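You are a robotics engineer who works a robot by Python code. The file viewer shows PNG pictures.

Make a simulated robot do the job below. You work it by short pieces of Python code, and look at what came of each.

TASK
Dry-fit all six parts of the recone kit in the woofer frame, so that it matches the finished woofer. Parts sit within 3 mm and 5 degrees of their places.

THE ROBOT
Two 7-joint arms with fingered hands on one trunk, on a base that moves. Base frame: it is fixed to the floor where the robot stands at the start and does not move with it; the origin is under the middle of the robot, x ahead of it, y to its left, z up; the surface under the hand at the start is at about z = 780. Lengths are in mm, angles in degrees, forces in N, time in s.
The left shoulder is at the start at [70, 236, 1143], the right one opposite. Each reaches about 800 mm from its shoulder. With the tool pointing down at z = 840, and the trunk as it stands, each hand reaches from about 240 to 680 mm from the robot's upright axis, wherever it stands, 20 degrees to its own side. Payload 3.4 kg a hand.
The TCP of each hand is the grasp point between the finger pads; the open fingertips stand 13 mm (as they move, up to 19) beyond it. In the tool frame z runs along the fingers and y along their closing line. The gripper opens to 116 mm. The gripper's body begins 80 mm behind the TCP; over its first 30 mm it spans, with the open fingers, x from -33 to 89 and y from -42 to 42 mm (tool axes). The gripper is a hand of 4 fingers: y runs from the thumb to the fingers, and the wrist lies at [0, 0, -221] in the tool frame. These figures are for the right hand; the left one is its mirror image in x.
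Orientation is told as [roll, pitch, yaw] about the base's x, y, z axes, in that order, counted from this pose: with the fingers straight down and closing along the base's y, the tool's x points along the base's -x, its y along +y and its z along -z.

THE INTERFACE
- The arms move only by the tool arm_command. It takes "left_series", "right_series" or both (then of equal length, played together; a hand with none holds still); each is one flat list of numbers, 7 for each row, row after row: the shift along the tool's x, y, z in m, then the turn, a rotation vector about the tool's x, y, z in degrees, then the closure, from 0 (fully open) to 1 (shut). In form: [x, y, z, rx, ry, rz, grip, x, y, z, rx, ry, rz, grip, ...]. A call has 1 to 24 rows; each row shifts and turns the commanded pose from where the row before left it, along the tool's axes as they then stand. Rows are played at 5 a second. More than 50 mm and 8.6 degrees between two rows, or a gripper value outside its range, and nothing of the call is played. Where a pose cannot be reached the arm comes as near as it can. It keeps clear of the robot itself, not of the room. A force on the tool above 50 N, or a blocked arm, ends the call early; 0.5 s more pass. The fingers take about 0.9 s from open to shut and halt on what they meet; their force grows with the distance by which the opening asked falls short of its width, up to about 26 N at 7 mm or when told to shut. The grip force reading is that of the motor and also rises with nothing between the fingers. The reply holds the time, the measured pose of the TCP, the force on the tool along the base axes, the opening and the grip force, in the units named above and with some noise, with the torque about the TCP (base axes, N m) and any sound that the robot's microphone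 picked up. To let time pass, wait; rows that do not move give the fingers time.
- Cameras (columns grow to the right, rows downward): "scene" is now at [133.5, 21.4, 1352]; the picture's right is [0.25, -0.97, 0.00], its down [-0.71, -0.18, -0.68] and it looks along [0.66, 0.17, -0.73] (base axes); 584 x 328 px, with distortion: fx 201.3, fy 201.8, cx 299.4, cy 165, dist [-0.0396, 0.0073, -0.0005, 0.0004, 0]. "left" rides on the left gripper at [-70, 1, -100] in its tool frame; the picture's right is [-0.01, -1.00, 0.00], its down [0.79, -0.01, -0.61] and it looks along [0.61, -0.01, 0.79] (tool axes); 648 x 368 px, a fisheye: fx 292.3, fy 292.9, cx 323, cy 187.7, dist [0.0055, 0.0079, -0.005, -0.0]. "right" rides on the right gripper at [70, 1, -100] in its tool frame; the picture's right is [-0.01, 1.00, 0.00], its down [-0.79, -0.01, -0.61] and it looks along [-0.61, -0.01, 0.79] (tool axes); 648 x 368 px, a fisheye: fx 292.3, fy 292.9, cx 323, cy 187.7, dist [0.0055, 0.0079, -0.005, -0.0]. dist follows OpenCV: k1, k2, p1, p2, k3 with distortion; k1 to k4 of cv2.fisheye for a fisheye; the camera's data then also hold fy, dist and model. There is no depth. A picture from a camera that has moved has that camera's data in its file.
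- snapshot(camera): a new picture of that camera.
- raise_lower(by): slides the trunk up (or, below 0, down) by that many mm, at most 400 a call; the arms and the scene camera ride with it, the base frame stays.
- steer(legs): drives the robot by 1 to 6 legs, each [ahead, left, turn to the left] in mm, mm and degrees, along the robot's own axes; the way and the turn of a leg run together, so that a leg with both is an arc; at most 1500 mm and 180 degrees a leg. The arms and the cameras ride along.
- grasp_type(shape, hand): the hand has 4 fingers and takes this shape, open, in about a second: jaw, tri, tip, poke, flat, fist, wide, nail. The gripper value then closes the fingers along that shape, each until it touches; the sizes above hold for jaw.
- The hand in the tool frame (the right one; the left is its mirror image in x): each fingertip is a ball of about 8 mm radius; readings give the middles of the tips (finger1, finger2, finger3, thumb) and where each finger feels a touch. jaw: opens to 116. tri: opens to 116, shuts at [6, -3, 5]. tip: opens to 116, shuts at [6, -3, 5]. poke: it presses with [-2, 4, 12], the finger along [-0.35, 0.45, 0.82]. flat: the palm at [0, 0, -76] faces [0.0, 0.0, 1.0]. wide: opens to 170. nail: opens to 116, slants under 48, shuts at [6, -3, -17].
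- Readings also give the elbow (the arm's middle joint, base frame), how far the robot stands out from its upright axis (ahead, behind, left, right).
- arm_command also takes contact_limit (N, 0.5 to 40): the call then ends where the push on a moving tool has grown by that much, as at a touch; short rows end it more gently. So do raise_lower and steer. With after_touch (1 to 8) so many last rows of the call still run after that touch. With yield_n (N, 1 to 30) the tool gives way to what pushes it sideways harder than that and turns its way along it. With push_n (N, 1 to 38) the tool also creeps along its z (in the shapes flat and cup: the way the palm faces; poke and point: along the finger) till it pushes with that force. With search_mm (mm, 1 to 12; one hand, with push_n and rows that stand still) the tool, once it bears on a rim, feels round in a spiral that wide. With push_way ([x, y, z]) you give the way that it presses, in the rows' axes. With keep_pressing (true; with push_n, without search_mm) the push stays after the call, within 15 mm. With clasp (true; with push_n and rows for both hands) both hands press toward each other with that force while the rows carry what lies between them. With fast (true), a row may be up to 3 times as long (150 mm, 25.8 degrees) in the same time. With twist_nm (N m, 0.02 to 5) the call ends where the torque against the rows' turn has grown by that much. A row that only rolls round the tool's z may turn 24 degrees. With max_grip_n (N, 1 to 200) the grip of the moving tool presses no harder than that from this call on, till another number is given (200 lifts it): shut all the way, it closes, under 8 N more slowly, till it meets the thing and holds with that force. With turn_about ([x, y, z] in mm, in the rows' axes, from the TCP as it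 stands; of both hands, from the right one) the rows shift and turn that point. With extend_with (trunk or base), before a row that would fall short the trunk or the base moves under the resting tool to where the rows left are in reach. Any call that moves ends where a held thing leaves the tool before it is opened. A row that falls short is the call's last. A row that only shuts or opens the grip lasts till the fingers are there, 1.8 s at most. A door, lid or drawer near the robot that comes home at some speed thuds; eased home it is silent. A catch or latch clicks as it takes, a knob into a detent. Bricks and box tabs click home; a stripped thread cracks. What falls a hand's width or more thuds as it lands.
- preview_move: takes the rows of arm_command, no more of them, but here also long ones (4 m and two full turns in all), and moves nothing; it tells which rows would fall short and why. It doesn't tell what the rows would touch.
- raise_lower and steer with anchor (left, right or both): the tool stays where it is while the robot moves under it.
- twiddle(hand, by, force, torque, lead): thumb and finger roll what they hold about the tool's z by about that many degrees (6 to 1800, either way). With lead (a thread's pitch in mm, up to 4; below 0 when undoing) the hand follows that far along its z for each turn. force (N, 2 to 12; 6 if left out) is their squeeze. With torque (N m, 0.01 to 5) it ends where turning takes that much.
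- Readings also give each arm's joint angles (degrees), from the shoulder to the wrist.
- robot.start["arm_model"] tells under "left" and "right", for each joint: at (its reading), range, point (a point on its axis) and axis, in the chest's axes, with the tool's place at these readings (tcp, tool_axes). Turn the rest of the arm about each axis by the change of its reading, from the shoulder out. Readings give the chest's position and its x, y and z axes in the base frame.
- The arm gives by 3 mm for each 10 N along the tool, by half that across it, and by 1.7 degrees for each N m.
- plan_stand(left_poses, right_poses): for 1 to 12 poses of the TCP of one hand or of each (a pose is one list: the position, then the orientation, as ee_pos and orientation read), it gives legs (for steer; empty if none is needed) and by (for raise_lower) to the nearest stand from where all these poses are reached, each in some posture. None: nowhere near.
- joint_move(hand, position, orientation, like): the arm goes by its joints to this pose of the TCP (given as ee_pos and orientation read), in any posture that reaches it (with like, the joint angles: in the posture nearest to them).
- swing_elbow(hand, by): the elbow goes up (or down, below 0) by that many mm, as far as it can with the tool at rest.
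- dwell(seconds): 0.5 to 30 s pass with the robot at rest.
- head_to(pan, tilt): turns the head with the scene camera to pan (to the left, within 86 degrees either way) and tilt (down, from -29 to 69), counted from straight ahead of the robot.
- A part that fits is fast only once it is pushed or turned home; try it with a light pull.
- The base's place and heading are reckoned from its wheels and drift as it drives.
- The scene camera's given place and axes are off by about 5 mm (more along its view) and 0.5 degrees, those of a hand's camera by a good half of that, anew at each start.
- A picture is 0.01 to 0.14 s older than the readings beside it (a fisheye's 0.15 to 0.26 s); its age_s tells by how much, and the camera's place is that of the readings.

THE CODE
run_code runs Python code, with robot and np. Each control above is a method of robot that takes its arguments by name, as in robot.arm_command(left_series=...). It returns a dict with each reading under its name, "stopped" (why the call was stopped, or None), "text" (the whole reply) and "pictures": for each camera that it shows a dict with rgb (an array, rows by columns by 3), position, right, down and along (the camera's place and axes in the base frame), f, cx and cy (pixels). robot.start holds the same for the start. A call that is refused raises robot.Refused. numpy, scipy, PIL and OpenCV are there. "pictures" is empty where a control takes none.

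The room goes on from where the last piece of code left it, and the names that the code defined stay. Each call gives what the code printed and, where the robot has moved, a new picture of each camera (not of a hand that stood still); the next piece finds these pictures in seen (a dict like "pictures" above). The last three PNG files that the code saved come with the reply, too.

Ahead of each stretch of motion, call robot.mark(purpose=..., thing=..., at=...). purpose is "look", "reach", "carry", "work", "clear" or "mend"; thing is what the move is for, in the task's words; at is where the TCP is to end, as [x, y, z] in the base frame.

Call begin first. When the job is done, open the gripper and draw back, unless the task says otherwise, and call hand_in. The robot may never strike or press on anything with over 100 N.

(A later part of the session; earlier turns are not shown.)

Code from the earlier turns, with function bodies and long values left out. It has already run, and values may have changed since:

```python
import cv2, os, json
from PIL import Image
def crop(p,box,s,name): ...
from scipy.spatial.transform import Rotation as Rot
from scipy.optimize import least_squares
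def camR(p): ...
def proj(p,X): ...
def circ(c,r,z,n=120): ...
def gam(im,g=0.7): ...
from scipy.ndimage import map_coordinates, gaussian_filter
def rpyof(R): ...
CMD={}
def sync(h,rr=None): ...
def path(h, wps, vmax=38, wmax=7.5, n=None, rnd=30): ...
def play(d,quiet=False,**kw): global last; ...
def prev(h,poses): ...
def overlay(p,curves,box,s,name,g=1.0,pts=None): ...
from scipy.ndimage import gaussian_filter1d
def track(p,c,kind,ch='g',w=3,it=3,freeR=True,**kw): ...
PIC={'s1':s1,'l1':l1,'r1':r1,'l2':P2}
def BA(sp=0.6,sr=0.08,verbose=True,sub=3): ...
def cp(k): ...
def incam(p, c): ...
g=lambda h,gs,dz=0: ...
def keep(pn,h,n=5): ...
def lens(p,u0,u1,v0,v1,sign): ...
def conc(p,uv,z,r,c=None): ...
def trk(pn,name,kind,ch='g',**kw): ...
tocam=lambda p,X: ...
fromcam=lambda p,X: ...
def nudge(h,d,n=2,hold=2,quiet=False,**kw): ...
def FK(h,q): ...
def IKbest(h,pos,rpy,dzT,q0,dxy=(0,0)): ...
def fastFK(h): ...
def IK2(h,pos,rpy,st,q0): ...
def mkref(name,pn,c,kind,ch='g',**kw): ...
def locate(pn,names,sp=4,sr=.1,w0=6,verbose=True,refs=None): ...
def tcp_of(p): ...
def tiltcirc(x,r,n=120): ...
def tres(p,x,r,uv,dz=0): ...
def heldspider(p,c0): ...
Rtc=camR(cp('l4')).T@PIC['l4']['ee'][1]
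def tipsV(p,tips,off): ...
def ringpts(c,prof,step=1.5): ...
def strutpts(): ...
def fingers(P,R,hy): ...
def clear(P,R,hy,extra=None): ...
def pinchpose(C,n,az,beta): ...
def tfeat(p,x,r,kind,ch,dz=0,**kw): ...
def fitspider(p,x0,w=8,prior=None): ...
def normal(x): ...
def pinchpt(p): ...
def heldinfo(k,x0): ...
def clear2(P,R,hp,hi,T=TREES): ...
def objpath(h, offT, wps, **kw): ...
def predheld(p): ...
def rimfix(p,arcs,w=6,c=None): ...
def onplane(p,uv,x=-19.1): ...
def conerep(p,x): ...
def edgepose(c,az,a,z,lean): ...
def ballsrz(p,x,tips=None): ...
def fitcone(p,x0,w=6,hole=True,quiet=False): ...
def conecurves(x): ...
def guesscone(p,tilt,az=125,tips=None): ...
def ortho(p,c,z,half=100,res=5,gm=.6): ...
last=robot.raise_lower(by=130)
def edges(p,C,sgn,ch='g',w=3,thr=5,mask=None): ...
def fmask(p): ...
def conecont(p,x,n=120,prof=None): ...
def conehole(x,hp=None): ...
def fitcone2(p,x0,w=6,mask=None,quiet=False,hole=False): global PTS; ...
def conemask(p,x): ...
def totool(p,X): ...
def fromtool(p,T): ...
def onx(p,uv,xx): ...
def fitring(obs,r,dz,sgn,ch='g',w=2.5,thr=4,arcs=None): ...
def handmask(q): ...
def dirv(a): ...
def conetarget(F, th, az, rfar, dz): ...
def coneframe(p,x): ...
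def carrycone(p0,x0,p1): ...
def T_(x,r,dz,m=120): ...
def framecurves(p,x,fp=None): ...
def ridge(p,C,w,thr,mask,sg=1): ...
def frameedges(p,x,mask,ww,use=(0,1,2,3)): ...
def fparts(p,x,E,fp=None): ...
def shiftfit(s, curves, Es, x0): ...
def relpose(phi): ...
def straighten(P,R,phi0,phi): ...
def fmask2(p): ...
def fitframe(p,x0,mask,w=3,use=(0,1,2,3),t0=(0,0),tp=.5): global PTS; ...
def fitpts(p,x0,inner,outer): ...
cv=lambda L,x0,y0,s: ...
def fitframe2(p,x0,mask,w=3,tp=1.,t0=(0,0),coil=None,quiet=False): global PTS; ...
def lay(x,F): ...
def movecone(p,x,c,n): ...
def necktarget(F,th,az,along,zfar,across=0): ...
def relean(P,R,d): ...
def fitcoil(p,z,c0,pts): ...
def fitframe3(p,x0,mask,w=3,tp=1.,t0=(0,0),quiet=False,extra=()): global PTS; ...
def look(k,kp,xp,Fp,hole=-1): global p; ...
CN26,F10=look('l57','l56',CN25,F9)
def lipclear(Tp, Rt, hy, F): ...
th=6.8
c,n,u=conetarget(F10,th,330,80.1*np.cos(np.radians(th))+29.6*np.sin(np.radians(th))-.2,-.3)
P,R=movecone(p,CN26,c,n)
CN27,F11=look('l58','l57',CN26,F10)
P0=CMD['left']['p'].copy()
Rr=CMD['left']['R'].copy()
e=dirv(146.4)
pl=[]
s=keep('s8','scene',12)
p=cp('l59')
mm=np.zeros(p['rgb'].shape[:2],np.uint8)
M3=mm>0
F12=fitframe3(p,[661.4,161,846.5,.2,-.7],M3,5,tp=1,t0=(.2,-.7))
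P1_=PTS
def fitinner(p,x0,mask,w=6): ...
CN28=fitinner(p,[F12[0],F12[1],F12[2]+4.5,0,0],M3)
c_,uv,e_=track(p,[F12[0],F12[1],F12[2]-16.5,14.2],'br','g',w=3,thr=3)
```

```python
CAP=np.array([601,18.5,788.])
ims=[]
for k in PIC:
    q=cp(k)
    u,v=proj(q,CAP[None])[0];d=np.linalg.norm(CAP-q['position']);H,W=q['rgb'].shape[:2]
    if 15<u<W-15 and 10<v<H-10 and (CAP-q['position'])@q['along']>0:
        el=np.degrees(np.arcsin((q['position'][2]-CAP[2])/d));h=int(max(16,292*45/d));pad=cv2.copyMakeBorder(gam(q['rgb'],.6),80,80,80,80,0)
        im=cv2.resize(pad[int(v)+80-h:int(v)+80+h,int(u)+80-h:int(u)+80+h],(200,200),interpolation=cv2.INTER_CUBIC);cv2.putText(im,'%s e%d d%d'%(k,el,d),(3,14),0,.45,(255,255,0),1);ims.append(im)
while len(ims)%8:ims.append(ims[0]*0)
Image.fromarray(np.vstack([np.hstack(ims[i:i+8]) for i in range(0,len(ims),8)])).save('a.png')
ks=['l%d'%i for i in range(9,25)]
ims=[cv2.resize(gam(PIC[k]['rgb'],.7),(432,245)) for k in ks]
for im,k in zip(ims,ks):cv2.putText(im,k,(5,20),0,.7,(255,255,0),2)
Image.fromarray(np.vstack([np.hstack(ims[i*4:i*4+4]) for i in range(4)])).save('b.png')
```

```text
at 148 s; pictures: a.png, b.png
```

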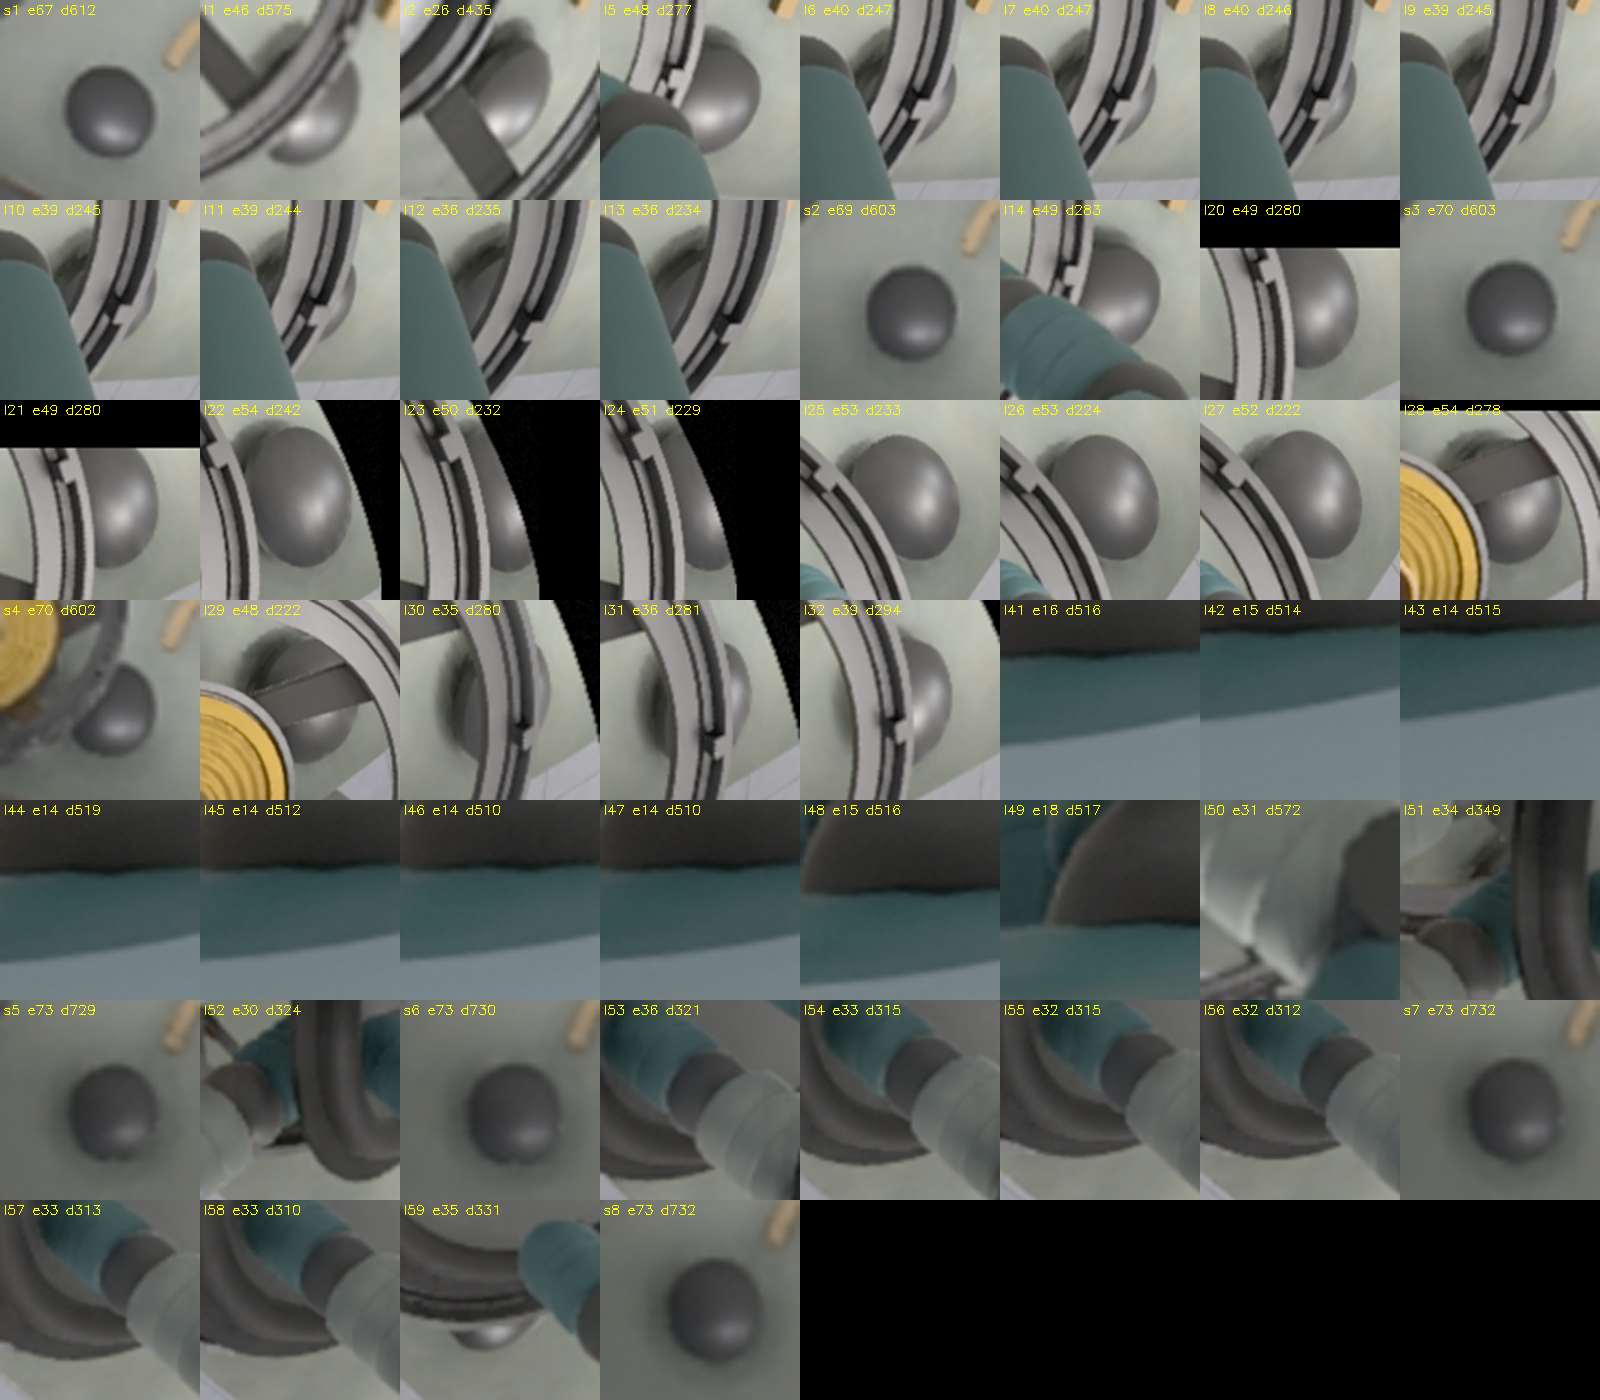

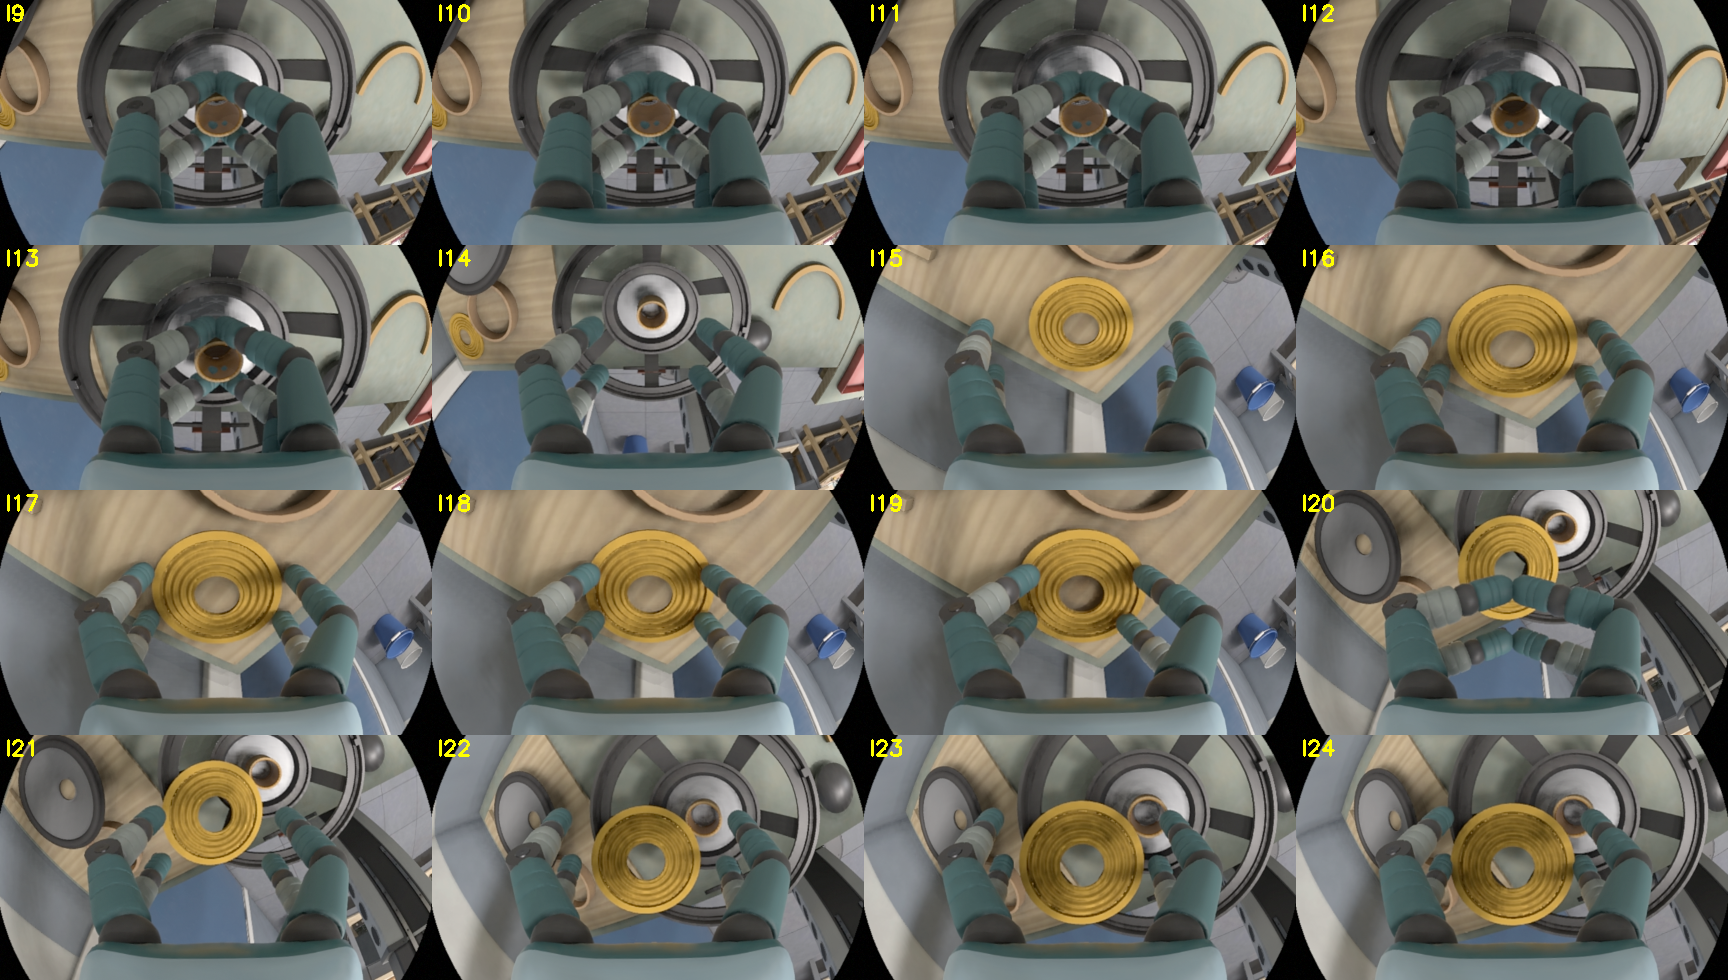

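```python
def zoomat(k,X,mm=45,size=500,gm=.6):
    q=cp(k);u,v=proj(q,np.array(X,float)[None])[0];d=np.linalg.norm(X-q['position'])
    # virtual pinhole camera looking at X, upright
    w=(np.array(X)-q['position'])/d;r_=np.cross(w,[0,0,1.]);r_/=np.linalg.norm(r_);dn=np.cross(w,r_)
    t=(np.arange(size)-size/2+.5)/size*2*mm;A,B=np.meshgrid(t,t);W=np.array(X)+A.reshape(-1,1)*r_+B.reshape(-1,1)*dn
    U=np.vstack([proj(q,W[i:i+60000]) for i in range(0,len(W),60000)]).reshape(size,size,2).astype(np.float32)
    im=cv2.remap(gam(q['rgb'],gm),U[...,0],U[...,1],cv2.INTER_CUBIC);cv2.putText(im,'%s e%.0f d%d'%(k,np.degrees(np.arcsin(-w[2])),d),(3,16),0,.55,(255,255,0),1);return im
a=[zoomat(k,CAP) for k in['l2','l22','l26']];b=[zoomat(k,np.array([831,116,838.])) for k in['l52','l53','l50']]
Image.fromarray(np.vstack([np.hstack(a),np.hstack(b)])).save('a.png')
for k in['l16','l17','l18','l19']:
    pass
Image.fromarray(np.vstack([np.hstack([cv2.resize(gam(PIC[k]['rgb'],.7)[70:250,170:470],None,fx=2.7,fy=2.7,interpolation=cv2.INTER_CUBIC) for k in kk]) for kk in(['l17','l18'],['l19','l20'])])).save('b.png')
```

```text
at 148 s; pictures: a.png, b.png
```

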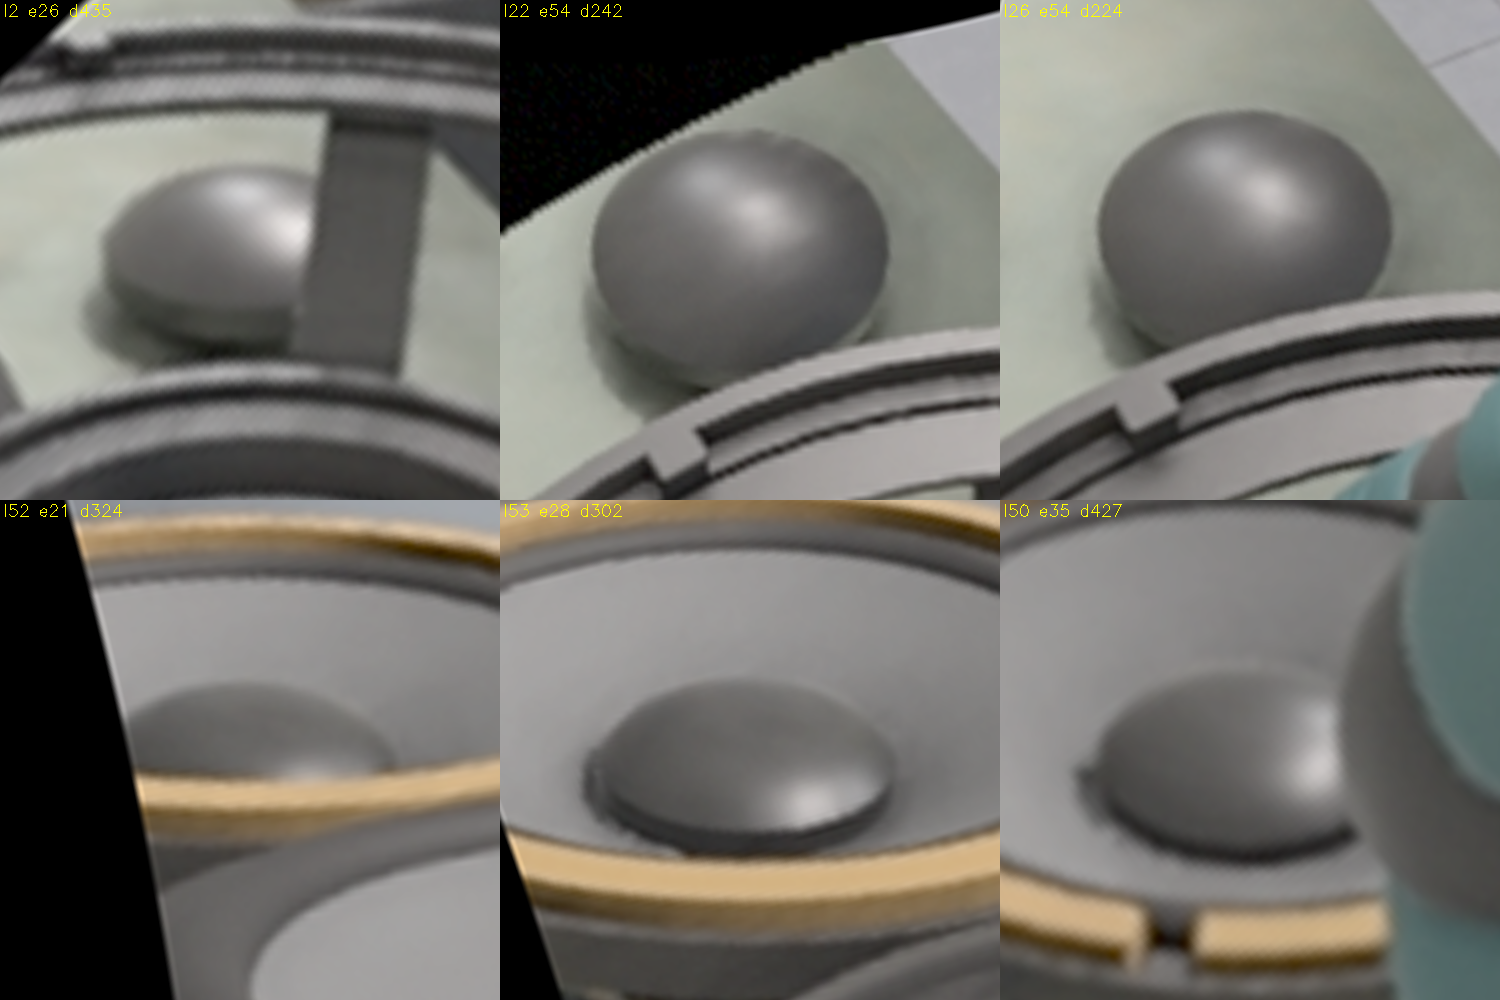

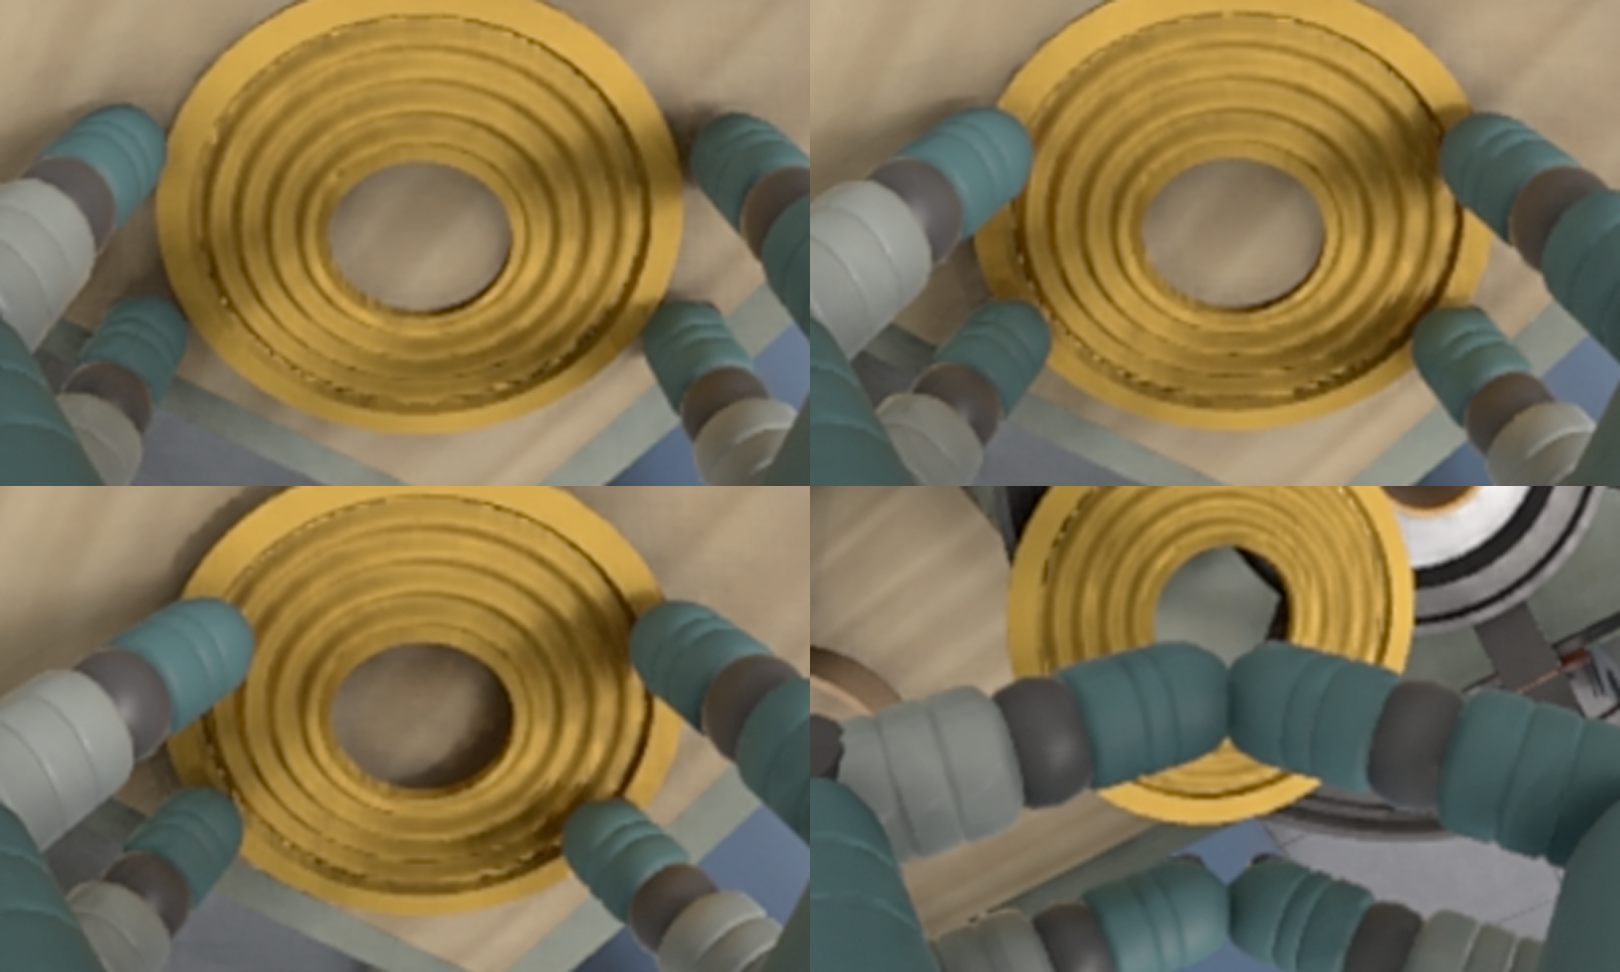

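```python
from scipy.spatial import ConvexHull
def capcont(p,c,a,sk,h,n=100,tilt=(0,0)):
    Rs=(a*a+h*h)/(2*h);ph=np.linspace(0,np.arcsin(min(1,a/Rs)),24);t=np.linspace(0,2*np.pi,180,endpoint=False)
    prof=[(Rs*np.sin(v),sk+h-Rs*(1-np.cos(v))) for v in ph]+[(a,0)]
    R=Rot.from_rotvec(np.radians([tilt[0],tilt[1],0])).as_matrix()
    X=np.vstack([np.c_[r_*np.cos(t),r_*np.sin(t),0*t+z] for r_,z in prof])@R.T+c
    U=proj(p,X);d=np.c_[np.cos(np.linspace(0,2*np.pi,n,endpoint=False)),np.sin(np.linspace(0,2*np.pi,n,endpoint=False))]
    return X[(U@d.T).argmax(0)],d
def capedges(p,c,a,sk,h,w,thr=6,mask=None,tilt=(0,0),sg=1):
    X,d=capcont(p,c,a,sk,h,tilt=tilt);U=proj(p,X);s=np.arange(-w-3,w+3.01,.25);Q=U[:,None]+d[:,None]*s[None,:,None]
    v=map_coordinates(p['rgb'].astype(float).mean(-1),[Q[...,1],Q[...,0]],order=3,mode='nearest');F=gaussian_filter1d(v,2.4,axis=1,order=1)*4*sg
    i=np.where(np.abs(s)<=w,F,-1e9).argmax(1);k=np.arange(len(U));a_,b,e=F[k,i-1],F[k,i],F[k,i+1];off=s[i]+.125*(a_-e)/np.minimum(a_-2*b+e,-1e-9)
    ok=(b>thr)&(b>=a_)&(b>=e);Q=U+d*off[:,None]
    if mask is not None:ok&=~mask[np.clip(Q[:,1].round().astype(int),0,mask.shape[0]-1),np.clip(Q[:,0].round().astype(int),0,mask.shape[1]-1)]
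    return k[ok],Q[ok],d[ok]
ks=['l2','l22','l25','l26','l27','l21'];Pq=[cp(k) for k in ks];v=np.r_[26.7,7,11,np.tile([601,18.5],len(ks))]
for w in[4,2,1.5]:
    Es=[capedges(q,np.r_[v[3+2*i:5+2*i],780],*v[:3],w,8) for i,q in enumerate(Pq)]
    f=lambda v:np.concatenate([((proj(q,capcont(q,np.r_[v[3+2*i:5+2*i],780],*v[:3])[0][E[0]])-E[1])*E[2]).sum(1) for i,(q,E) in enumerate(zip(Pq,Es))]+[[(v[1]-7)*1.]])
    s=least_squares(f,v,loss='cauchy',f_scale=.3,diff_step=1e-4);v=s.x
print(v,np.median(np.abs(s.fun)))
ims=[]
for i in(0,1,3):
    q=Pq[i];c=np.r_[v[3+2*i:5+2*i],780];u0,v0=proj(q,c[None]+[0,0,8])[0].round().astype(int);h_=[26,46,0,46][i]
    overlay(q,[capcont(q,c,*v[:3])[0],circ(c,v[0],780+v[1],60),circ(c,v[0],780,60)],(u0-h_,max(0,v0-h_),u0+h_,max(0,v0-h_)+2*h_),int(550/2/h_),'t.png',.6);ims.append(cv2.resize(np.array(Image.open('t.png')),(520,520)))
Image.fromarray(np.hstack(ims)).save('a.png')
q0=np.array(last['left_joint angles'])
for cz in(1274,1200,1140):
  print('chest',cz)
  for nm,P,yaw in[('cap',[601,18,796],55),('capP',[661,161,850],55),('g1',[705,-88,796],86),('g2',[835,-83,796],86),('far',[738,154,872],85),('near',[584,168,872],265),('near',[584,168,872],-95)]:
    qq=q0.copy()
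    if yaw==265:qq[6]=40
    q,m,el=IK2('left',P,[0,0,yaw],(272.7,-46,-5,cz),qq);print('  ',nm,yaw,q.round(),round(m),el.round())
```

```text
[ 25.67  17.39  12.19 607.01  33.93 605.53  22.09 602.21  18.43 602.21  18.77 602.46  16.99 603.36  20.82] 0.13460378532189715
chest 1274
   cap 55 [  59.   34. -106.  107.   53.  -69. -126.] 37 [ 573.  295. 1143.]
   capP 55 [  70.   61. -106.  114.   66.  -64. -150.] 22 [ 524.  394. 1213.]
   g1 86 [  58.    8.  -94.   69.   62.  -71. -112.] 31 [ 591.  173. 1127.]
   g2 86 [  61.  -16.  -84.   11.   69.  -61. -149.] -6 [ 575.   62. 1154.]
   far 85 [  71.   53.  -98.   99.   74.  -69. -130.] 42 [ 553.  367. 1210.]
   near 265 [  66.   72. -106.  132.   57.  -68.   68.] 12 [ 480.  424. 1223.]
   near -95 [ 122.   -0. -181.  132.   -7.   -9. -173.] -34 [ 604.  159. 1398.]
chest 1200
   cap 55 [  67.   38. -103.  119.   61.  -76. -123.] 25 [ 584.  309. 1106.]
   capP 55 [  77.   66. -101.  123.   73.  -74. -151.] 21 [ 511.  409. 1165.]
   g1 86 [  66.   13.  -93.   81.   68.  -78. -107.] 36 [ 610.  193. 1089.]
   g2 86 [  69.   -9.  -88.   27.   76.  -74. -142.] 14 [ 601.   91. 1107.]
   far 85 [  79.   57.  -96.  106.   80.  -77. -130.] 38 [ 547.  381. 1165.]
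   near 265 [  75.   78. -100.  141.   68.  -77.   66.] 3 [ 462.  436. 1173.]
   near -95 [  87.   77. -113.  141. -111.   74. -113.] 3 [ 468.  435. 1185.]
chest 1140
   cap 55 [  75.   40. -101.  125.   69.  -80. -122.] 19 [ 591.  317. 1078.]
   capP 55 [  83.   69.  -97.  127.   80.  -81. -151.] 17 [ 503.  416. 1123.]
   g1 86 [  73.   15.  -92.   88.   74.  -83. -105.] 32 [ 622.  202. 1061.]
   g2 86 [  73.   -1.  -84.   43.   74.  -82. -135.] 22 [ 618.  126. 1066.]
   far 85 [  85.   59.  -93.  109.   86.  -84. -130.] 31 [ 543.  386. 1126.]
   near 265 [ 83.  81. -95. 145.  80. -84.  65.] -1 [ 453.  441. 1129.]
   near -95 [  92.   81. -104.  145. -100.   83. -115.] -1 [ 454.  441. 1136.]
at 148 s; pictures: t.png, a.png
```

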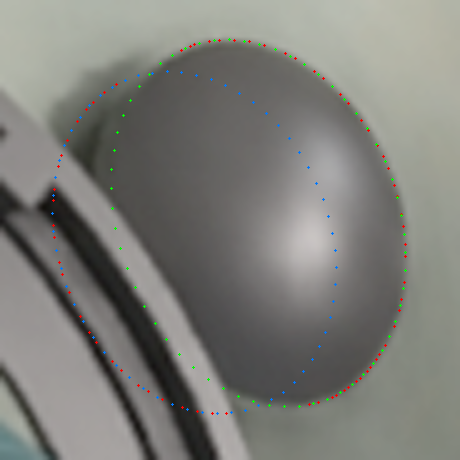

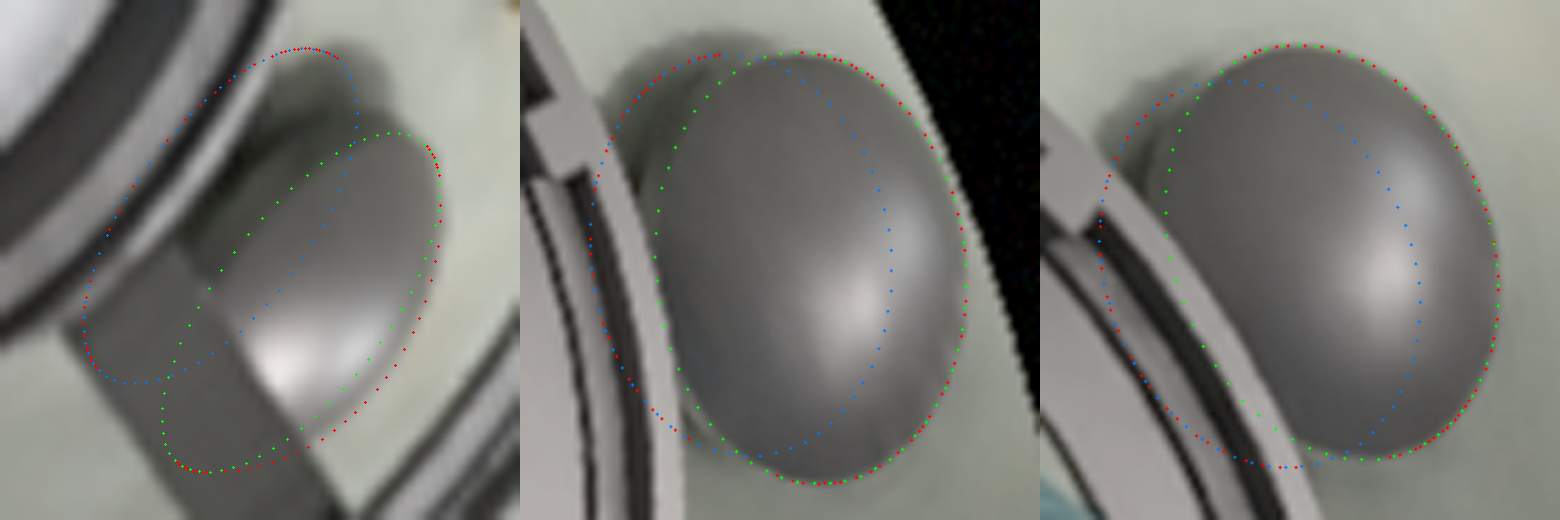

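```python
pl=path('left',[([596,150,910],[-16,0,56],.6),([602,50,893],[-3,0,58],.5),([604,18,838],[0,0,60],.5)],vmax=30,wmax=5)
print(len(pl));prev('left',pl)
robot.mark(purpose='reach',thing='dust cap',at=[604,18,796])
r=play({'left':pl+[pl[-1]]*3})
p=keep('l60','left');Image.fromarray(gam(p['rgb'],.7)).resize((1296,736),Image.LANCZOS).save('a.png')
Image.fromarray(zoomat('l60',np.array([604,18,788.]),45,900)).save('b.png')
```

```text
10
every row is in reach
left fingertips at the last pose, as now bent (base frame): [[590.0, 49.0, 833.0], [571.0, 16.0, 833.0], [617.0, -11.0, 833.0], [636.0, 22.0, 833.0]]
t 151.1 stopped: None
   left_ee_pos: [602.6, 17.4, 836.9]
   left_orientation: [0.0, 0.1, 59.9]
   left_wrist_force: [-0.1, 0.6, 0.6]
   left_mean force: [0.43, -0.23, -0.24]
   left_wrist_torque: [-0.01, -0.02, 0.03]
   left_width: 57.5
   left_grasp_force: 0.1
   left_shape: jaw
   left_fingertips: [[-19.0, 37.1, 4.7], [19.4, 37.3, 4.9], [19.4, -36.3, 5.6], [-19.7, -37.4, 4.1]]
   left_joint angles: [61.7, 36.6, -102.6, 113.9, 55.9, -74.1, -120.4]
   left_elbow: [575.6, 303.6, 1158.6]
   left joints allow a turn about the tool's z of: [70.0, -360.0]
left measured-commanded [-1.4 -0.6 -1.1]
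at 151 s; pictures: scene, left, a.png, b.png
```

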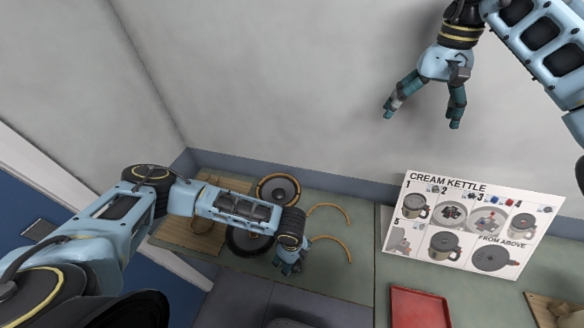

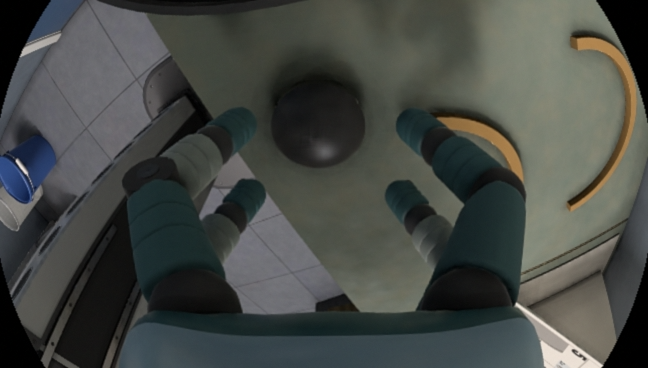

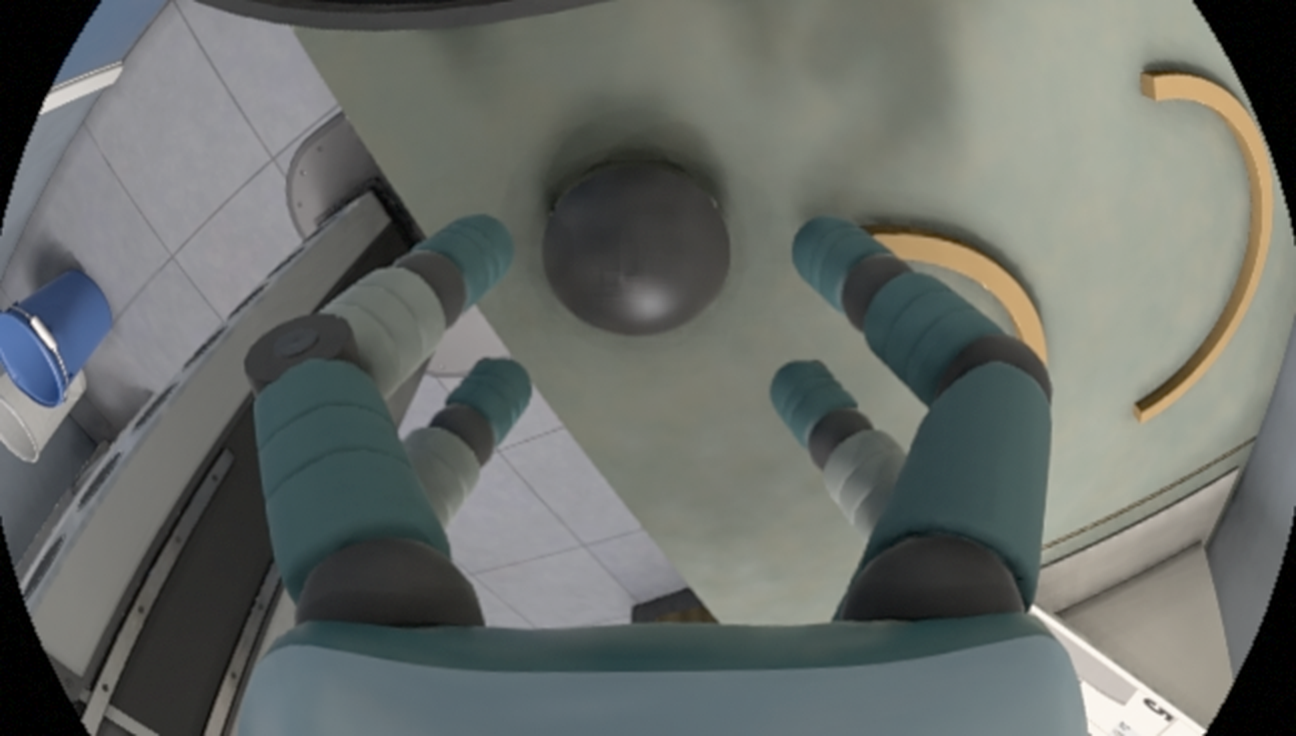

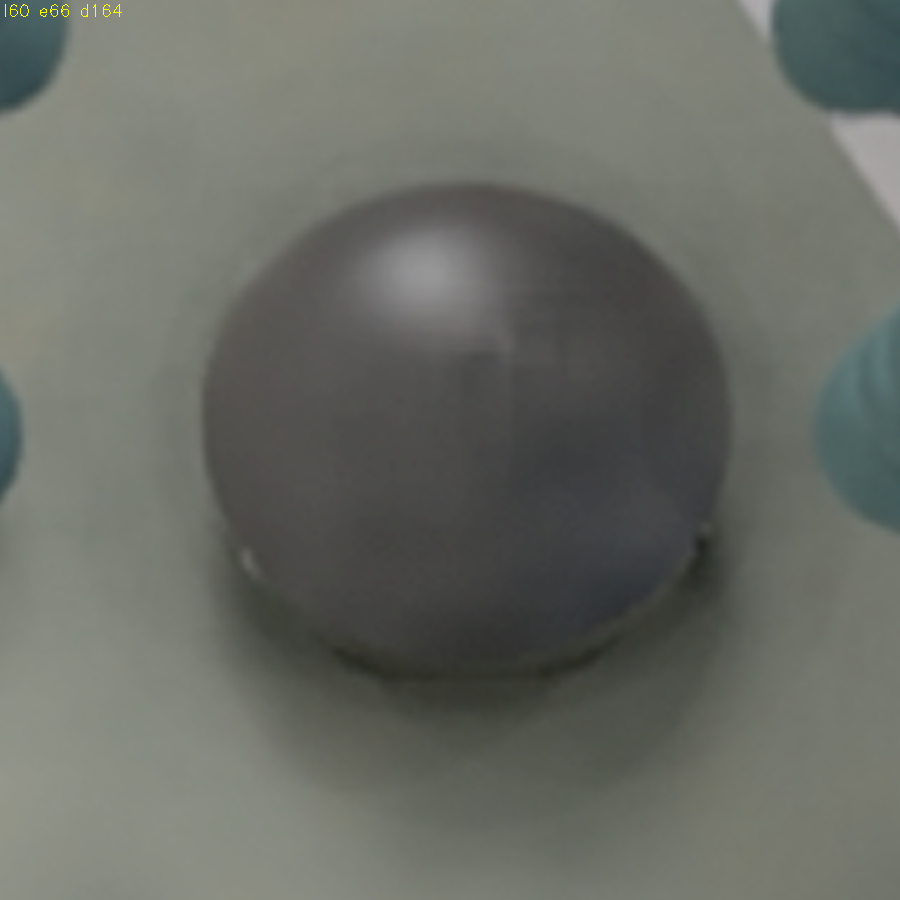

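```python
p=cp('l60');print(tcp_of(p),CMD['left']['p'])
for z in(786,788,790):
    c_,uv,e_=track(p,[605,20,z,26.3],'up','g',w=5,thr=5,arc=[(140,340)]);print(c_,len(uv),e_)
c_,uv,e_=track(p,[605,20,788,26.3],'up','g',w=5,thr=5,arc=[(140,340)])
overlay(p,[circ(c_,c_[3],788),circ(c_,c_[3],780)],(262,65,378,178),8,'b.png',.5,uv)
print('in tool',totool(p,c_[:3]))
Image.fromarray(np.hstack([zoomat('l60',np.array([778,-2,784.]),20,500),zoomat('l60',np.array([762,-157,784.]),20,500),zoomat('l60',np.array([680,-20,784.]),30,500)])).save('c.png')
```

```text
[604.87  14.68 838.12] [604.  18. 838.]
[599.62  13.94 786.    27.19] 50 0.2034225877514647
[600.12  14.75 788.    26.83] 50 0.20359465896660478
[600.63  15.57 790.    26.48] 50 0.20341402020549992
in tool [[ 2.18  4.13 50.13]]
at 151 s; pictures: b.png, c.png
```

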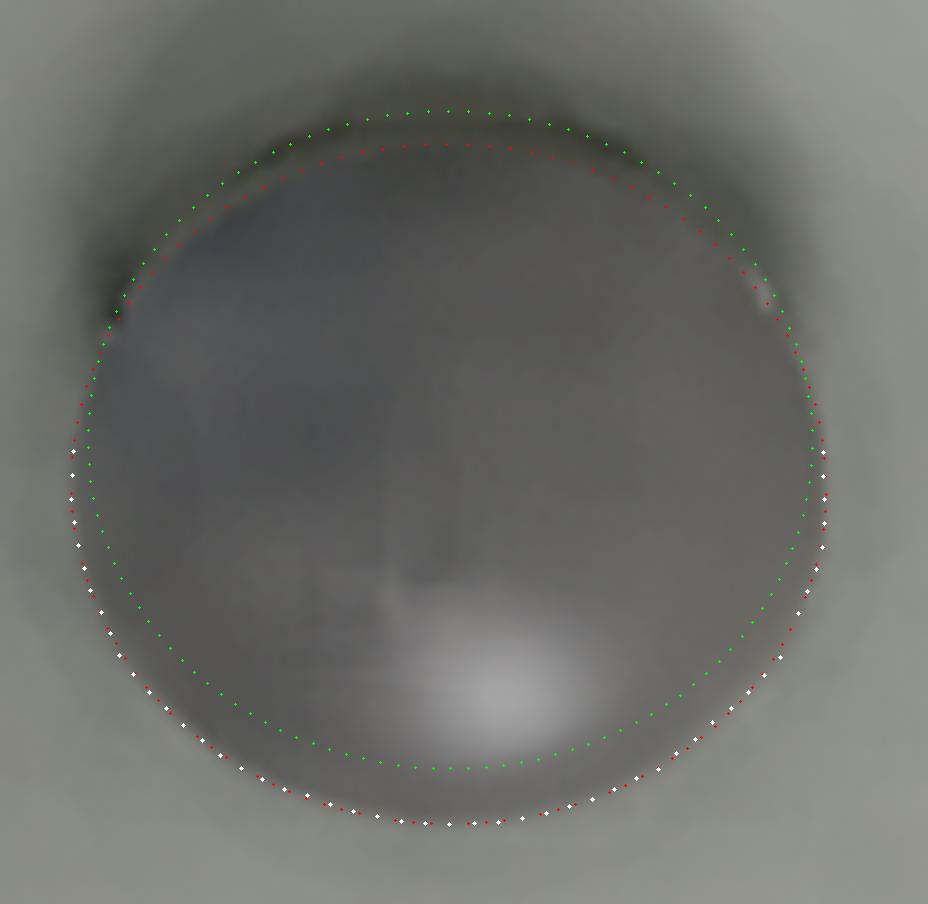

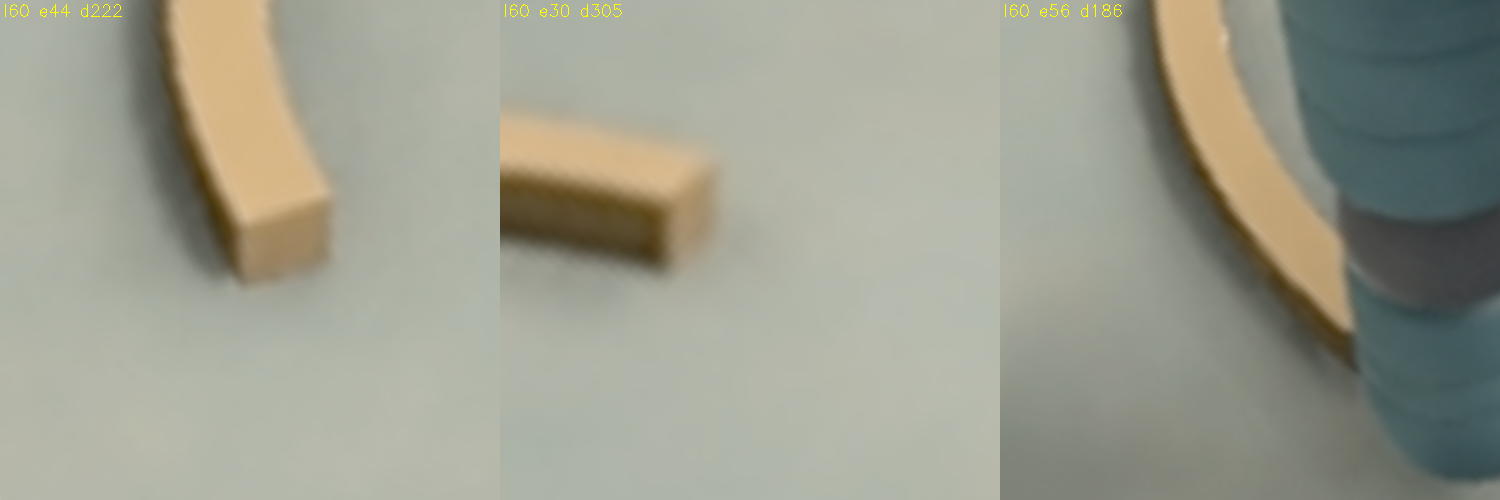

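```python
CAPc=c_.copy()
Pc=CMD['left']['p']+np.r_[c_[:2]-tcp_of(p)[:2],0]
# allow for the hand's own lean
Rt=camR(p)@Rtc;Pc[:2]-=(Rt[:,2]*9)[:2];print(Pc)
robot.mark(purpose='reach',thing='dust cap',at=[float(Pc[0]),float(Pc[1]),795])
pl=path('left',[([Pc[0],Pc[1],803],None,.555)],n=4)
r=play({'left':pl},quiet=True)
pl=[(np.array([Pc[0],Pc[1],z]),CMD['left']['R'],.555) for z in(800,798,796.5,795,794,793,792)]
r=play({'left':pl},contact_limit=3)
p=keep('l61','left');p=cp('l61');Image.fromarray(gam(p['rgb'],.7)).resize((1296,736),Image.LANCZOS).save('a.png')
c_,uv,e_=track(p,CAPc,'up','g',w=4,thr=5,arc=[(200,280)],freeR=False);print(c_,len(uv),e_,'in tool',totool(p,c_[:3]),tcp_of(p))
```

```text
[599.27  18.09 838.  ]
left measured-commanded [-0.77  0.11  1.3 ]
t 154.4 stopped: stopped in row 7 (left hand): the force on the tool changed by as much as was asked; the commanded pose now lies on the row's line, as far along as the tool got
   left_ee_pos: [599.1, 16.6, 793.6]
   left_orientation: [0.0, 0.1, 59.9]
   left_wrist_force: [-1.1, 0.9, 1.1]
   left_wrist_torque: [0.01, 0.0, 0.0]
   left_width: 52.1
   left_grasp_force: 0.1
   left_shape: jaw
   left_fingertips: [[-17.9, 34.5, 4.8], [19.3, 34.3, 3.9], [19.6, -34.2, 5.4], [-17.5, -33.6, 5.7]]
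   left_touch: [[-19.5, 37.3, 12.9], -, [18.7, -37.1, 12.2], [-23.3, -36.7, 14.0]]
   left_joint angles: [57.4, 34.2, -105.0, 107.5, 51.6, -69.3, -120.9]
   left_elbow: [567.1, 295.5, 1140.9]
   left joints allow a turn about the tool's z of: [70.0, -360.0]
   stopped in row 7 (left hand): the force on the tool changed by as much as was asked; the commanded pose now lies on the row's line, as far along as the tool got
left measured-commanded [-0.17 -1.49  1.6 ]
[602.11  15.05 788.    26.83] 17 0.27253401516292397 in tool [[ 0.61 -0.73  6.31]] [601.79  15.95 794.31]
at 154 s; pictures: scene, left, a.png
```

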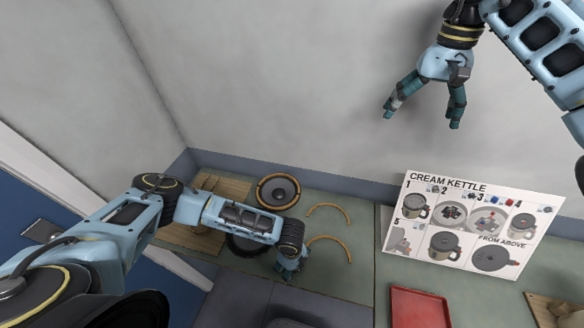

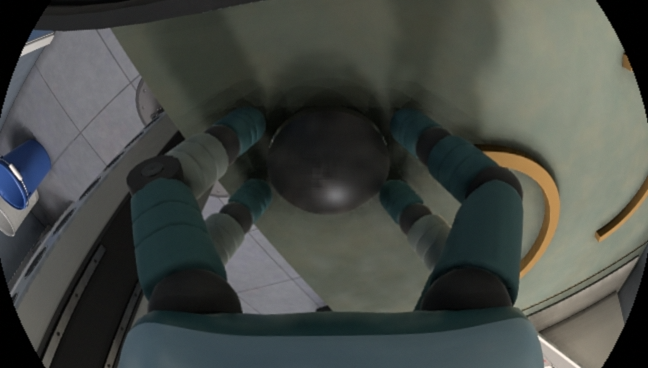

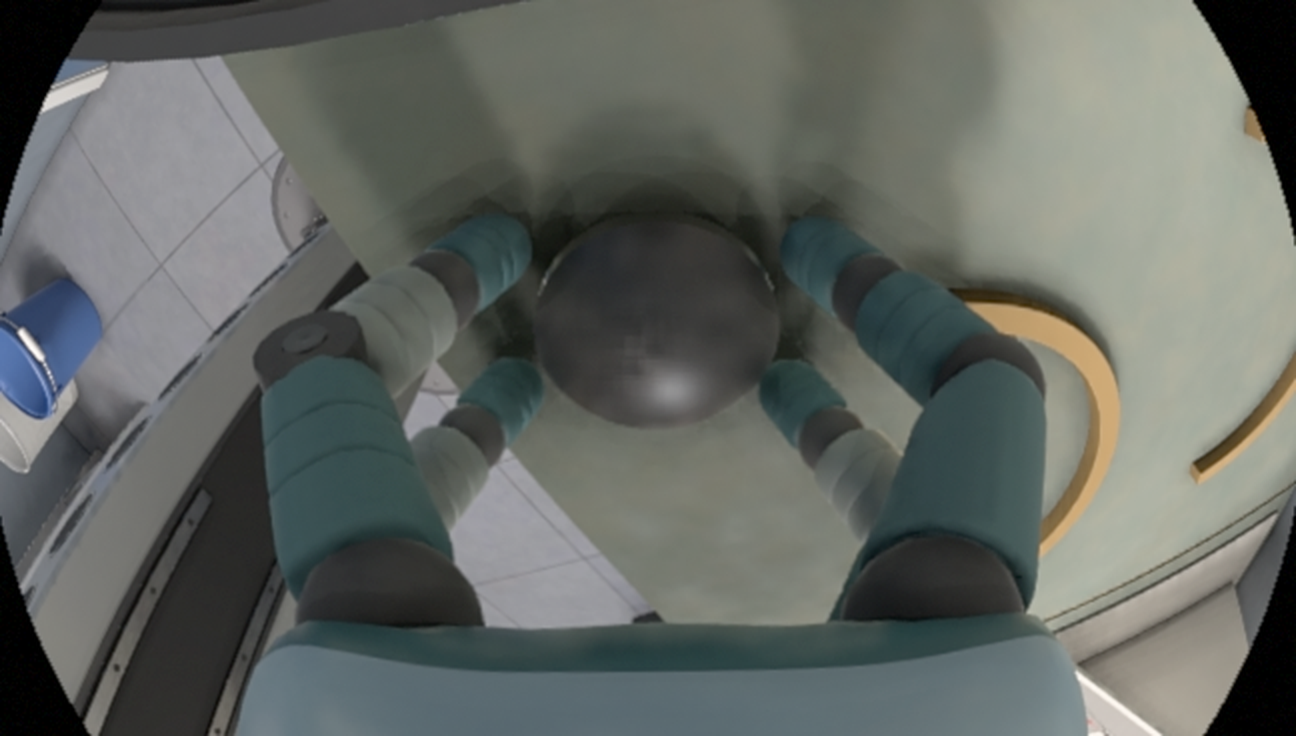

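```python
sync('left');CMD['left']['g']=.555
robot.mark(purpose='reach',thing='dust cap',at=[599,17,793])
r=play({'left':g('left',[.62,.68,.72,.72,.72,.72])},push_n=4,max_grip_n=5)
p=keep('l62','left');p=cp('l62');crop(gam(p['rgb'],.6),(200,70,450,250),5,'a.png')
c_,uv,e_=track(p,c_,'up','g',w=4,thr=5,arc=[(210,270)],freeR=False);print(c_,len(uv),e_,'in tool',totool(p,c_[:3]),tcp_of(p))
```

```text
t 156.4 stopped: None
   left_ee_pos: [599.3, 16.3, 793.3]
   left_orientation: [-0.1, 0.1, 59.9]
   left_wrist_force: [-0.2, -1.2, 3.4]
   left_mean force: [-0.12, -0.15, 4.65]
   left_wrist_torque: [0.01, -0.04, 0.03]
   left_width: 40.3
   left_grasp_force: 5.5
   left_shape: jaw
   left_fingertips: [[-18.9, 26.5, 4.5], [19.1, 26.7, 4.2], [19.5, -26.8, 4.5], [-18.4, -27.9, 4.3]]
   left_touch: [[-16.3, 23.7, 5.9], [15.3, 22.9, 4.9], [15.9, -24.4, 6.9], [-15.4, -25.2, 6.5]]
   left_joint angles: [57.4, 34.2, -104.9, 107.3, 51.7, -69.2, -121.0]
   left_elbow: [567.6, 292.3, 1139.7]
   left joints allow a turn about the tool's z of: [70.0, -360.0]
left measured-commanded [ 0.2 -0.3 -0.3]
[602.66  16.02 788.    26.83] 12 0.3247494805346918 in tool [[-0.65 -0.39  6.06]] [602.    15.66 794.06]
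at 156 s; pictures: scene, left, a.png
```

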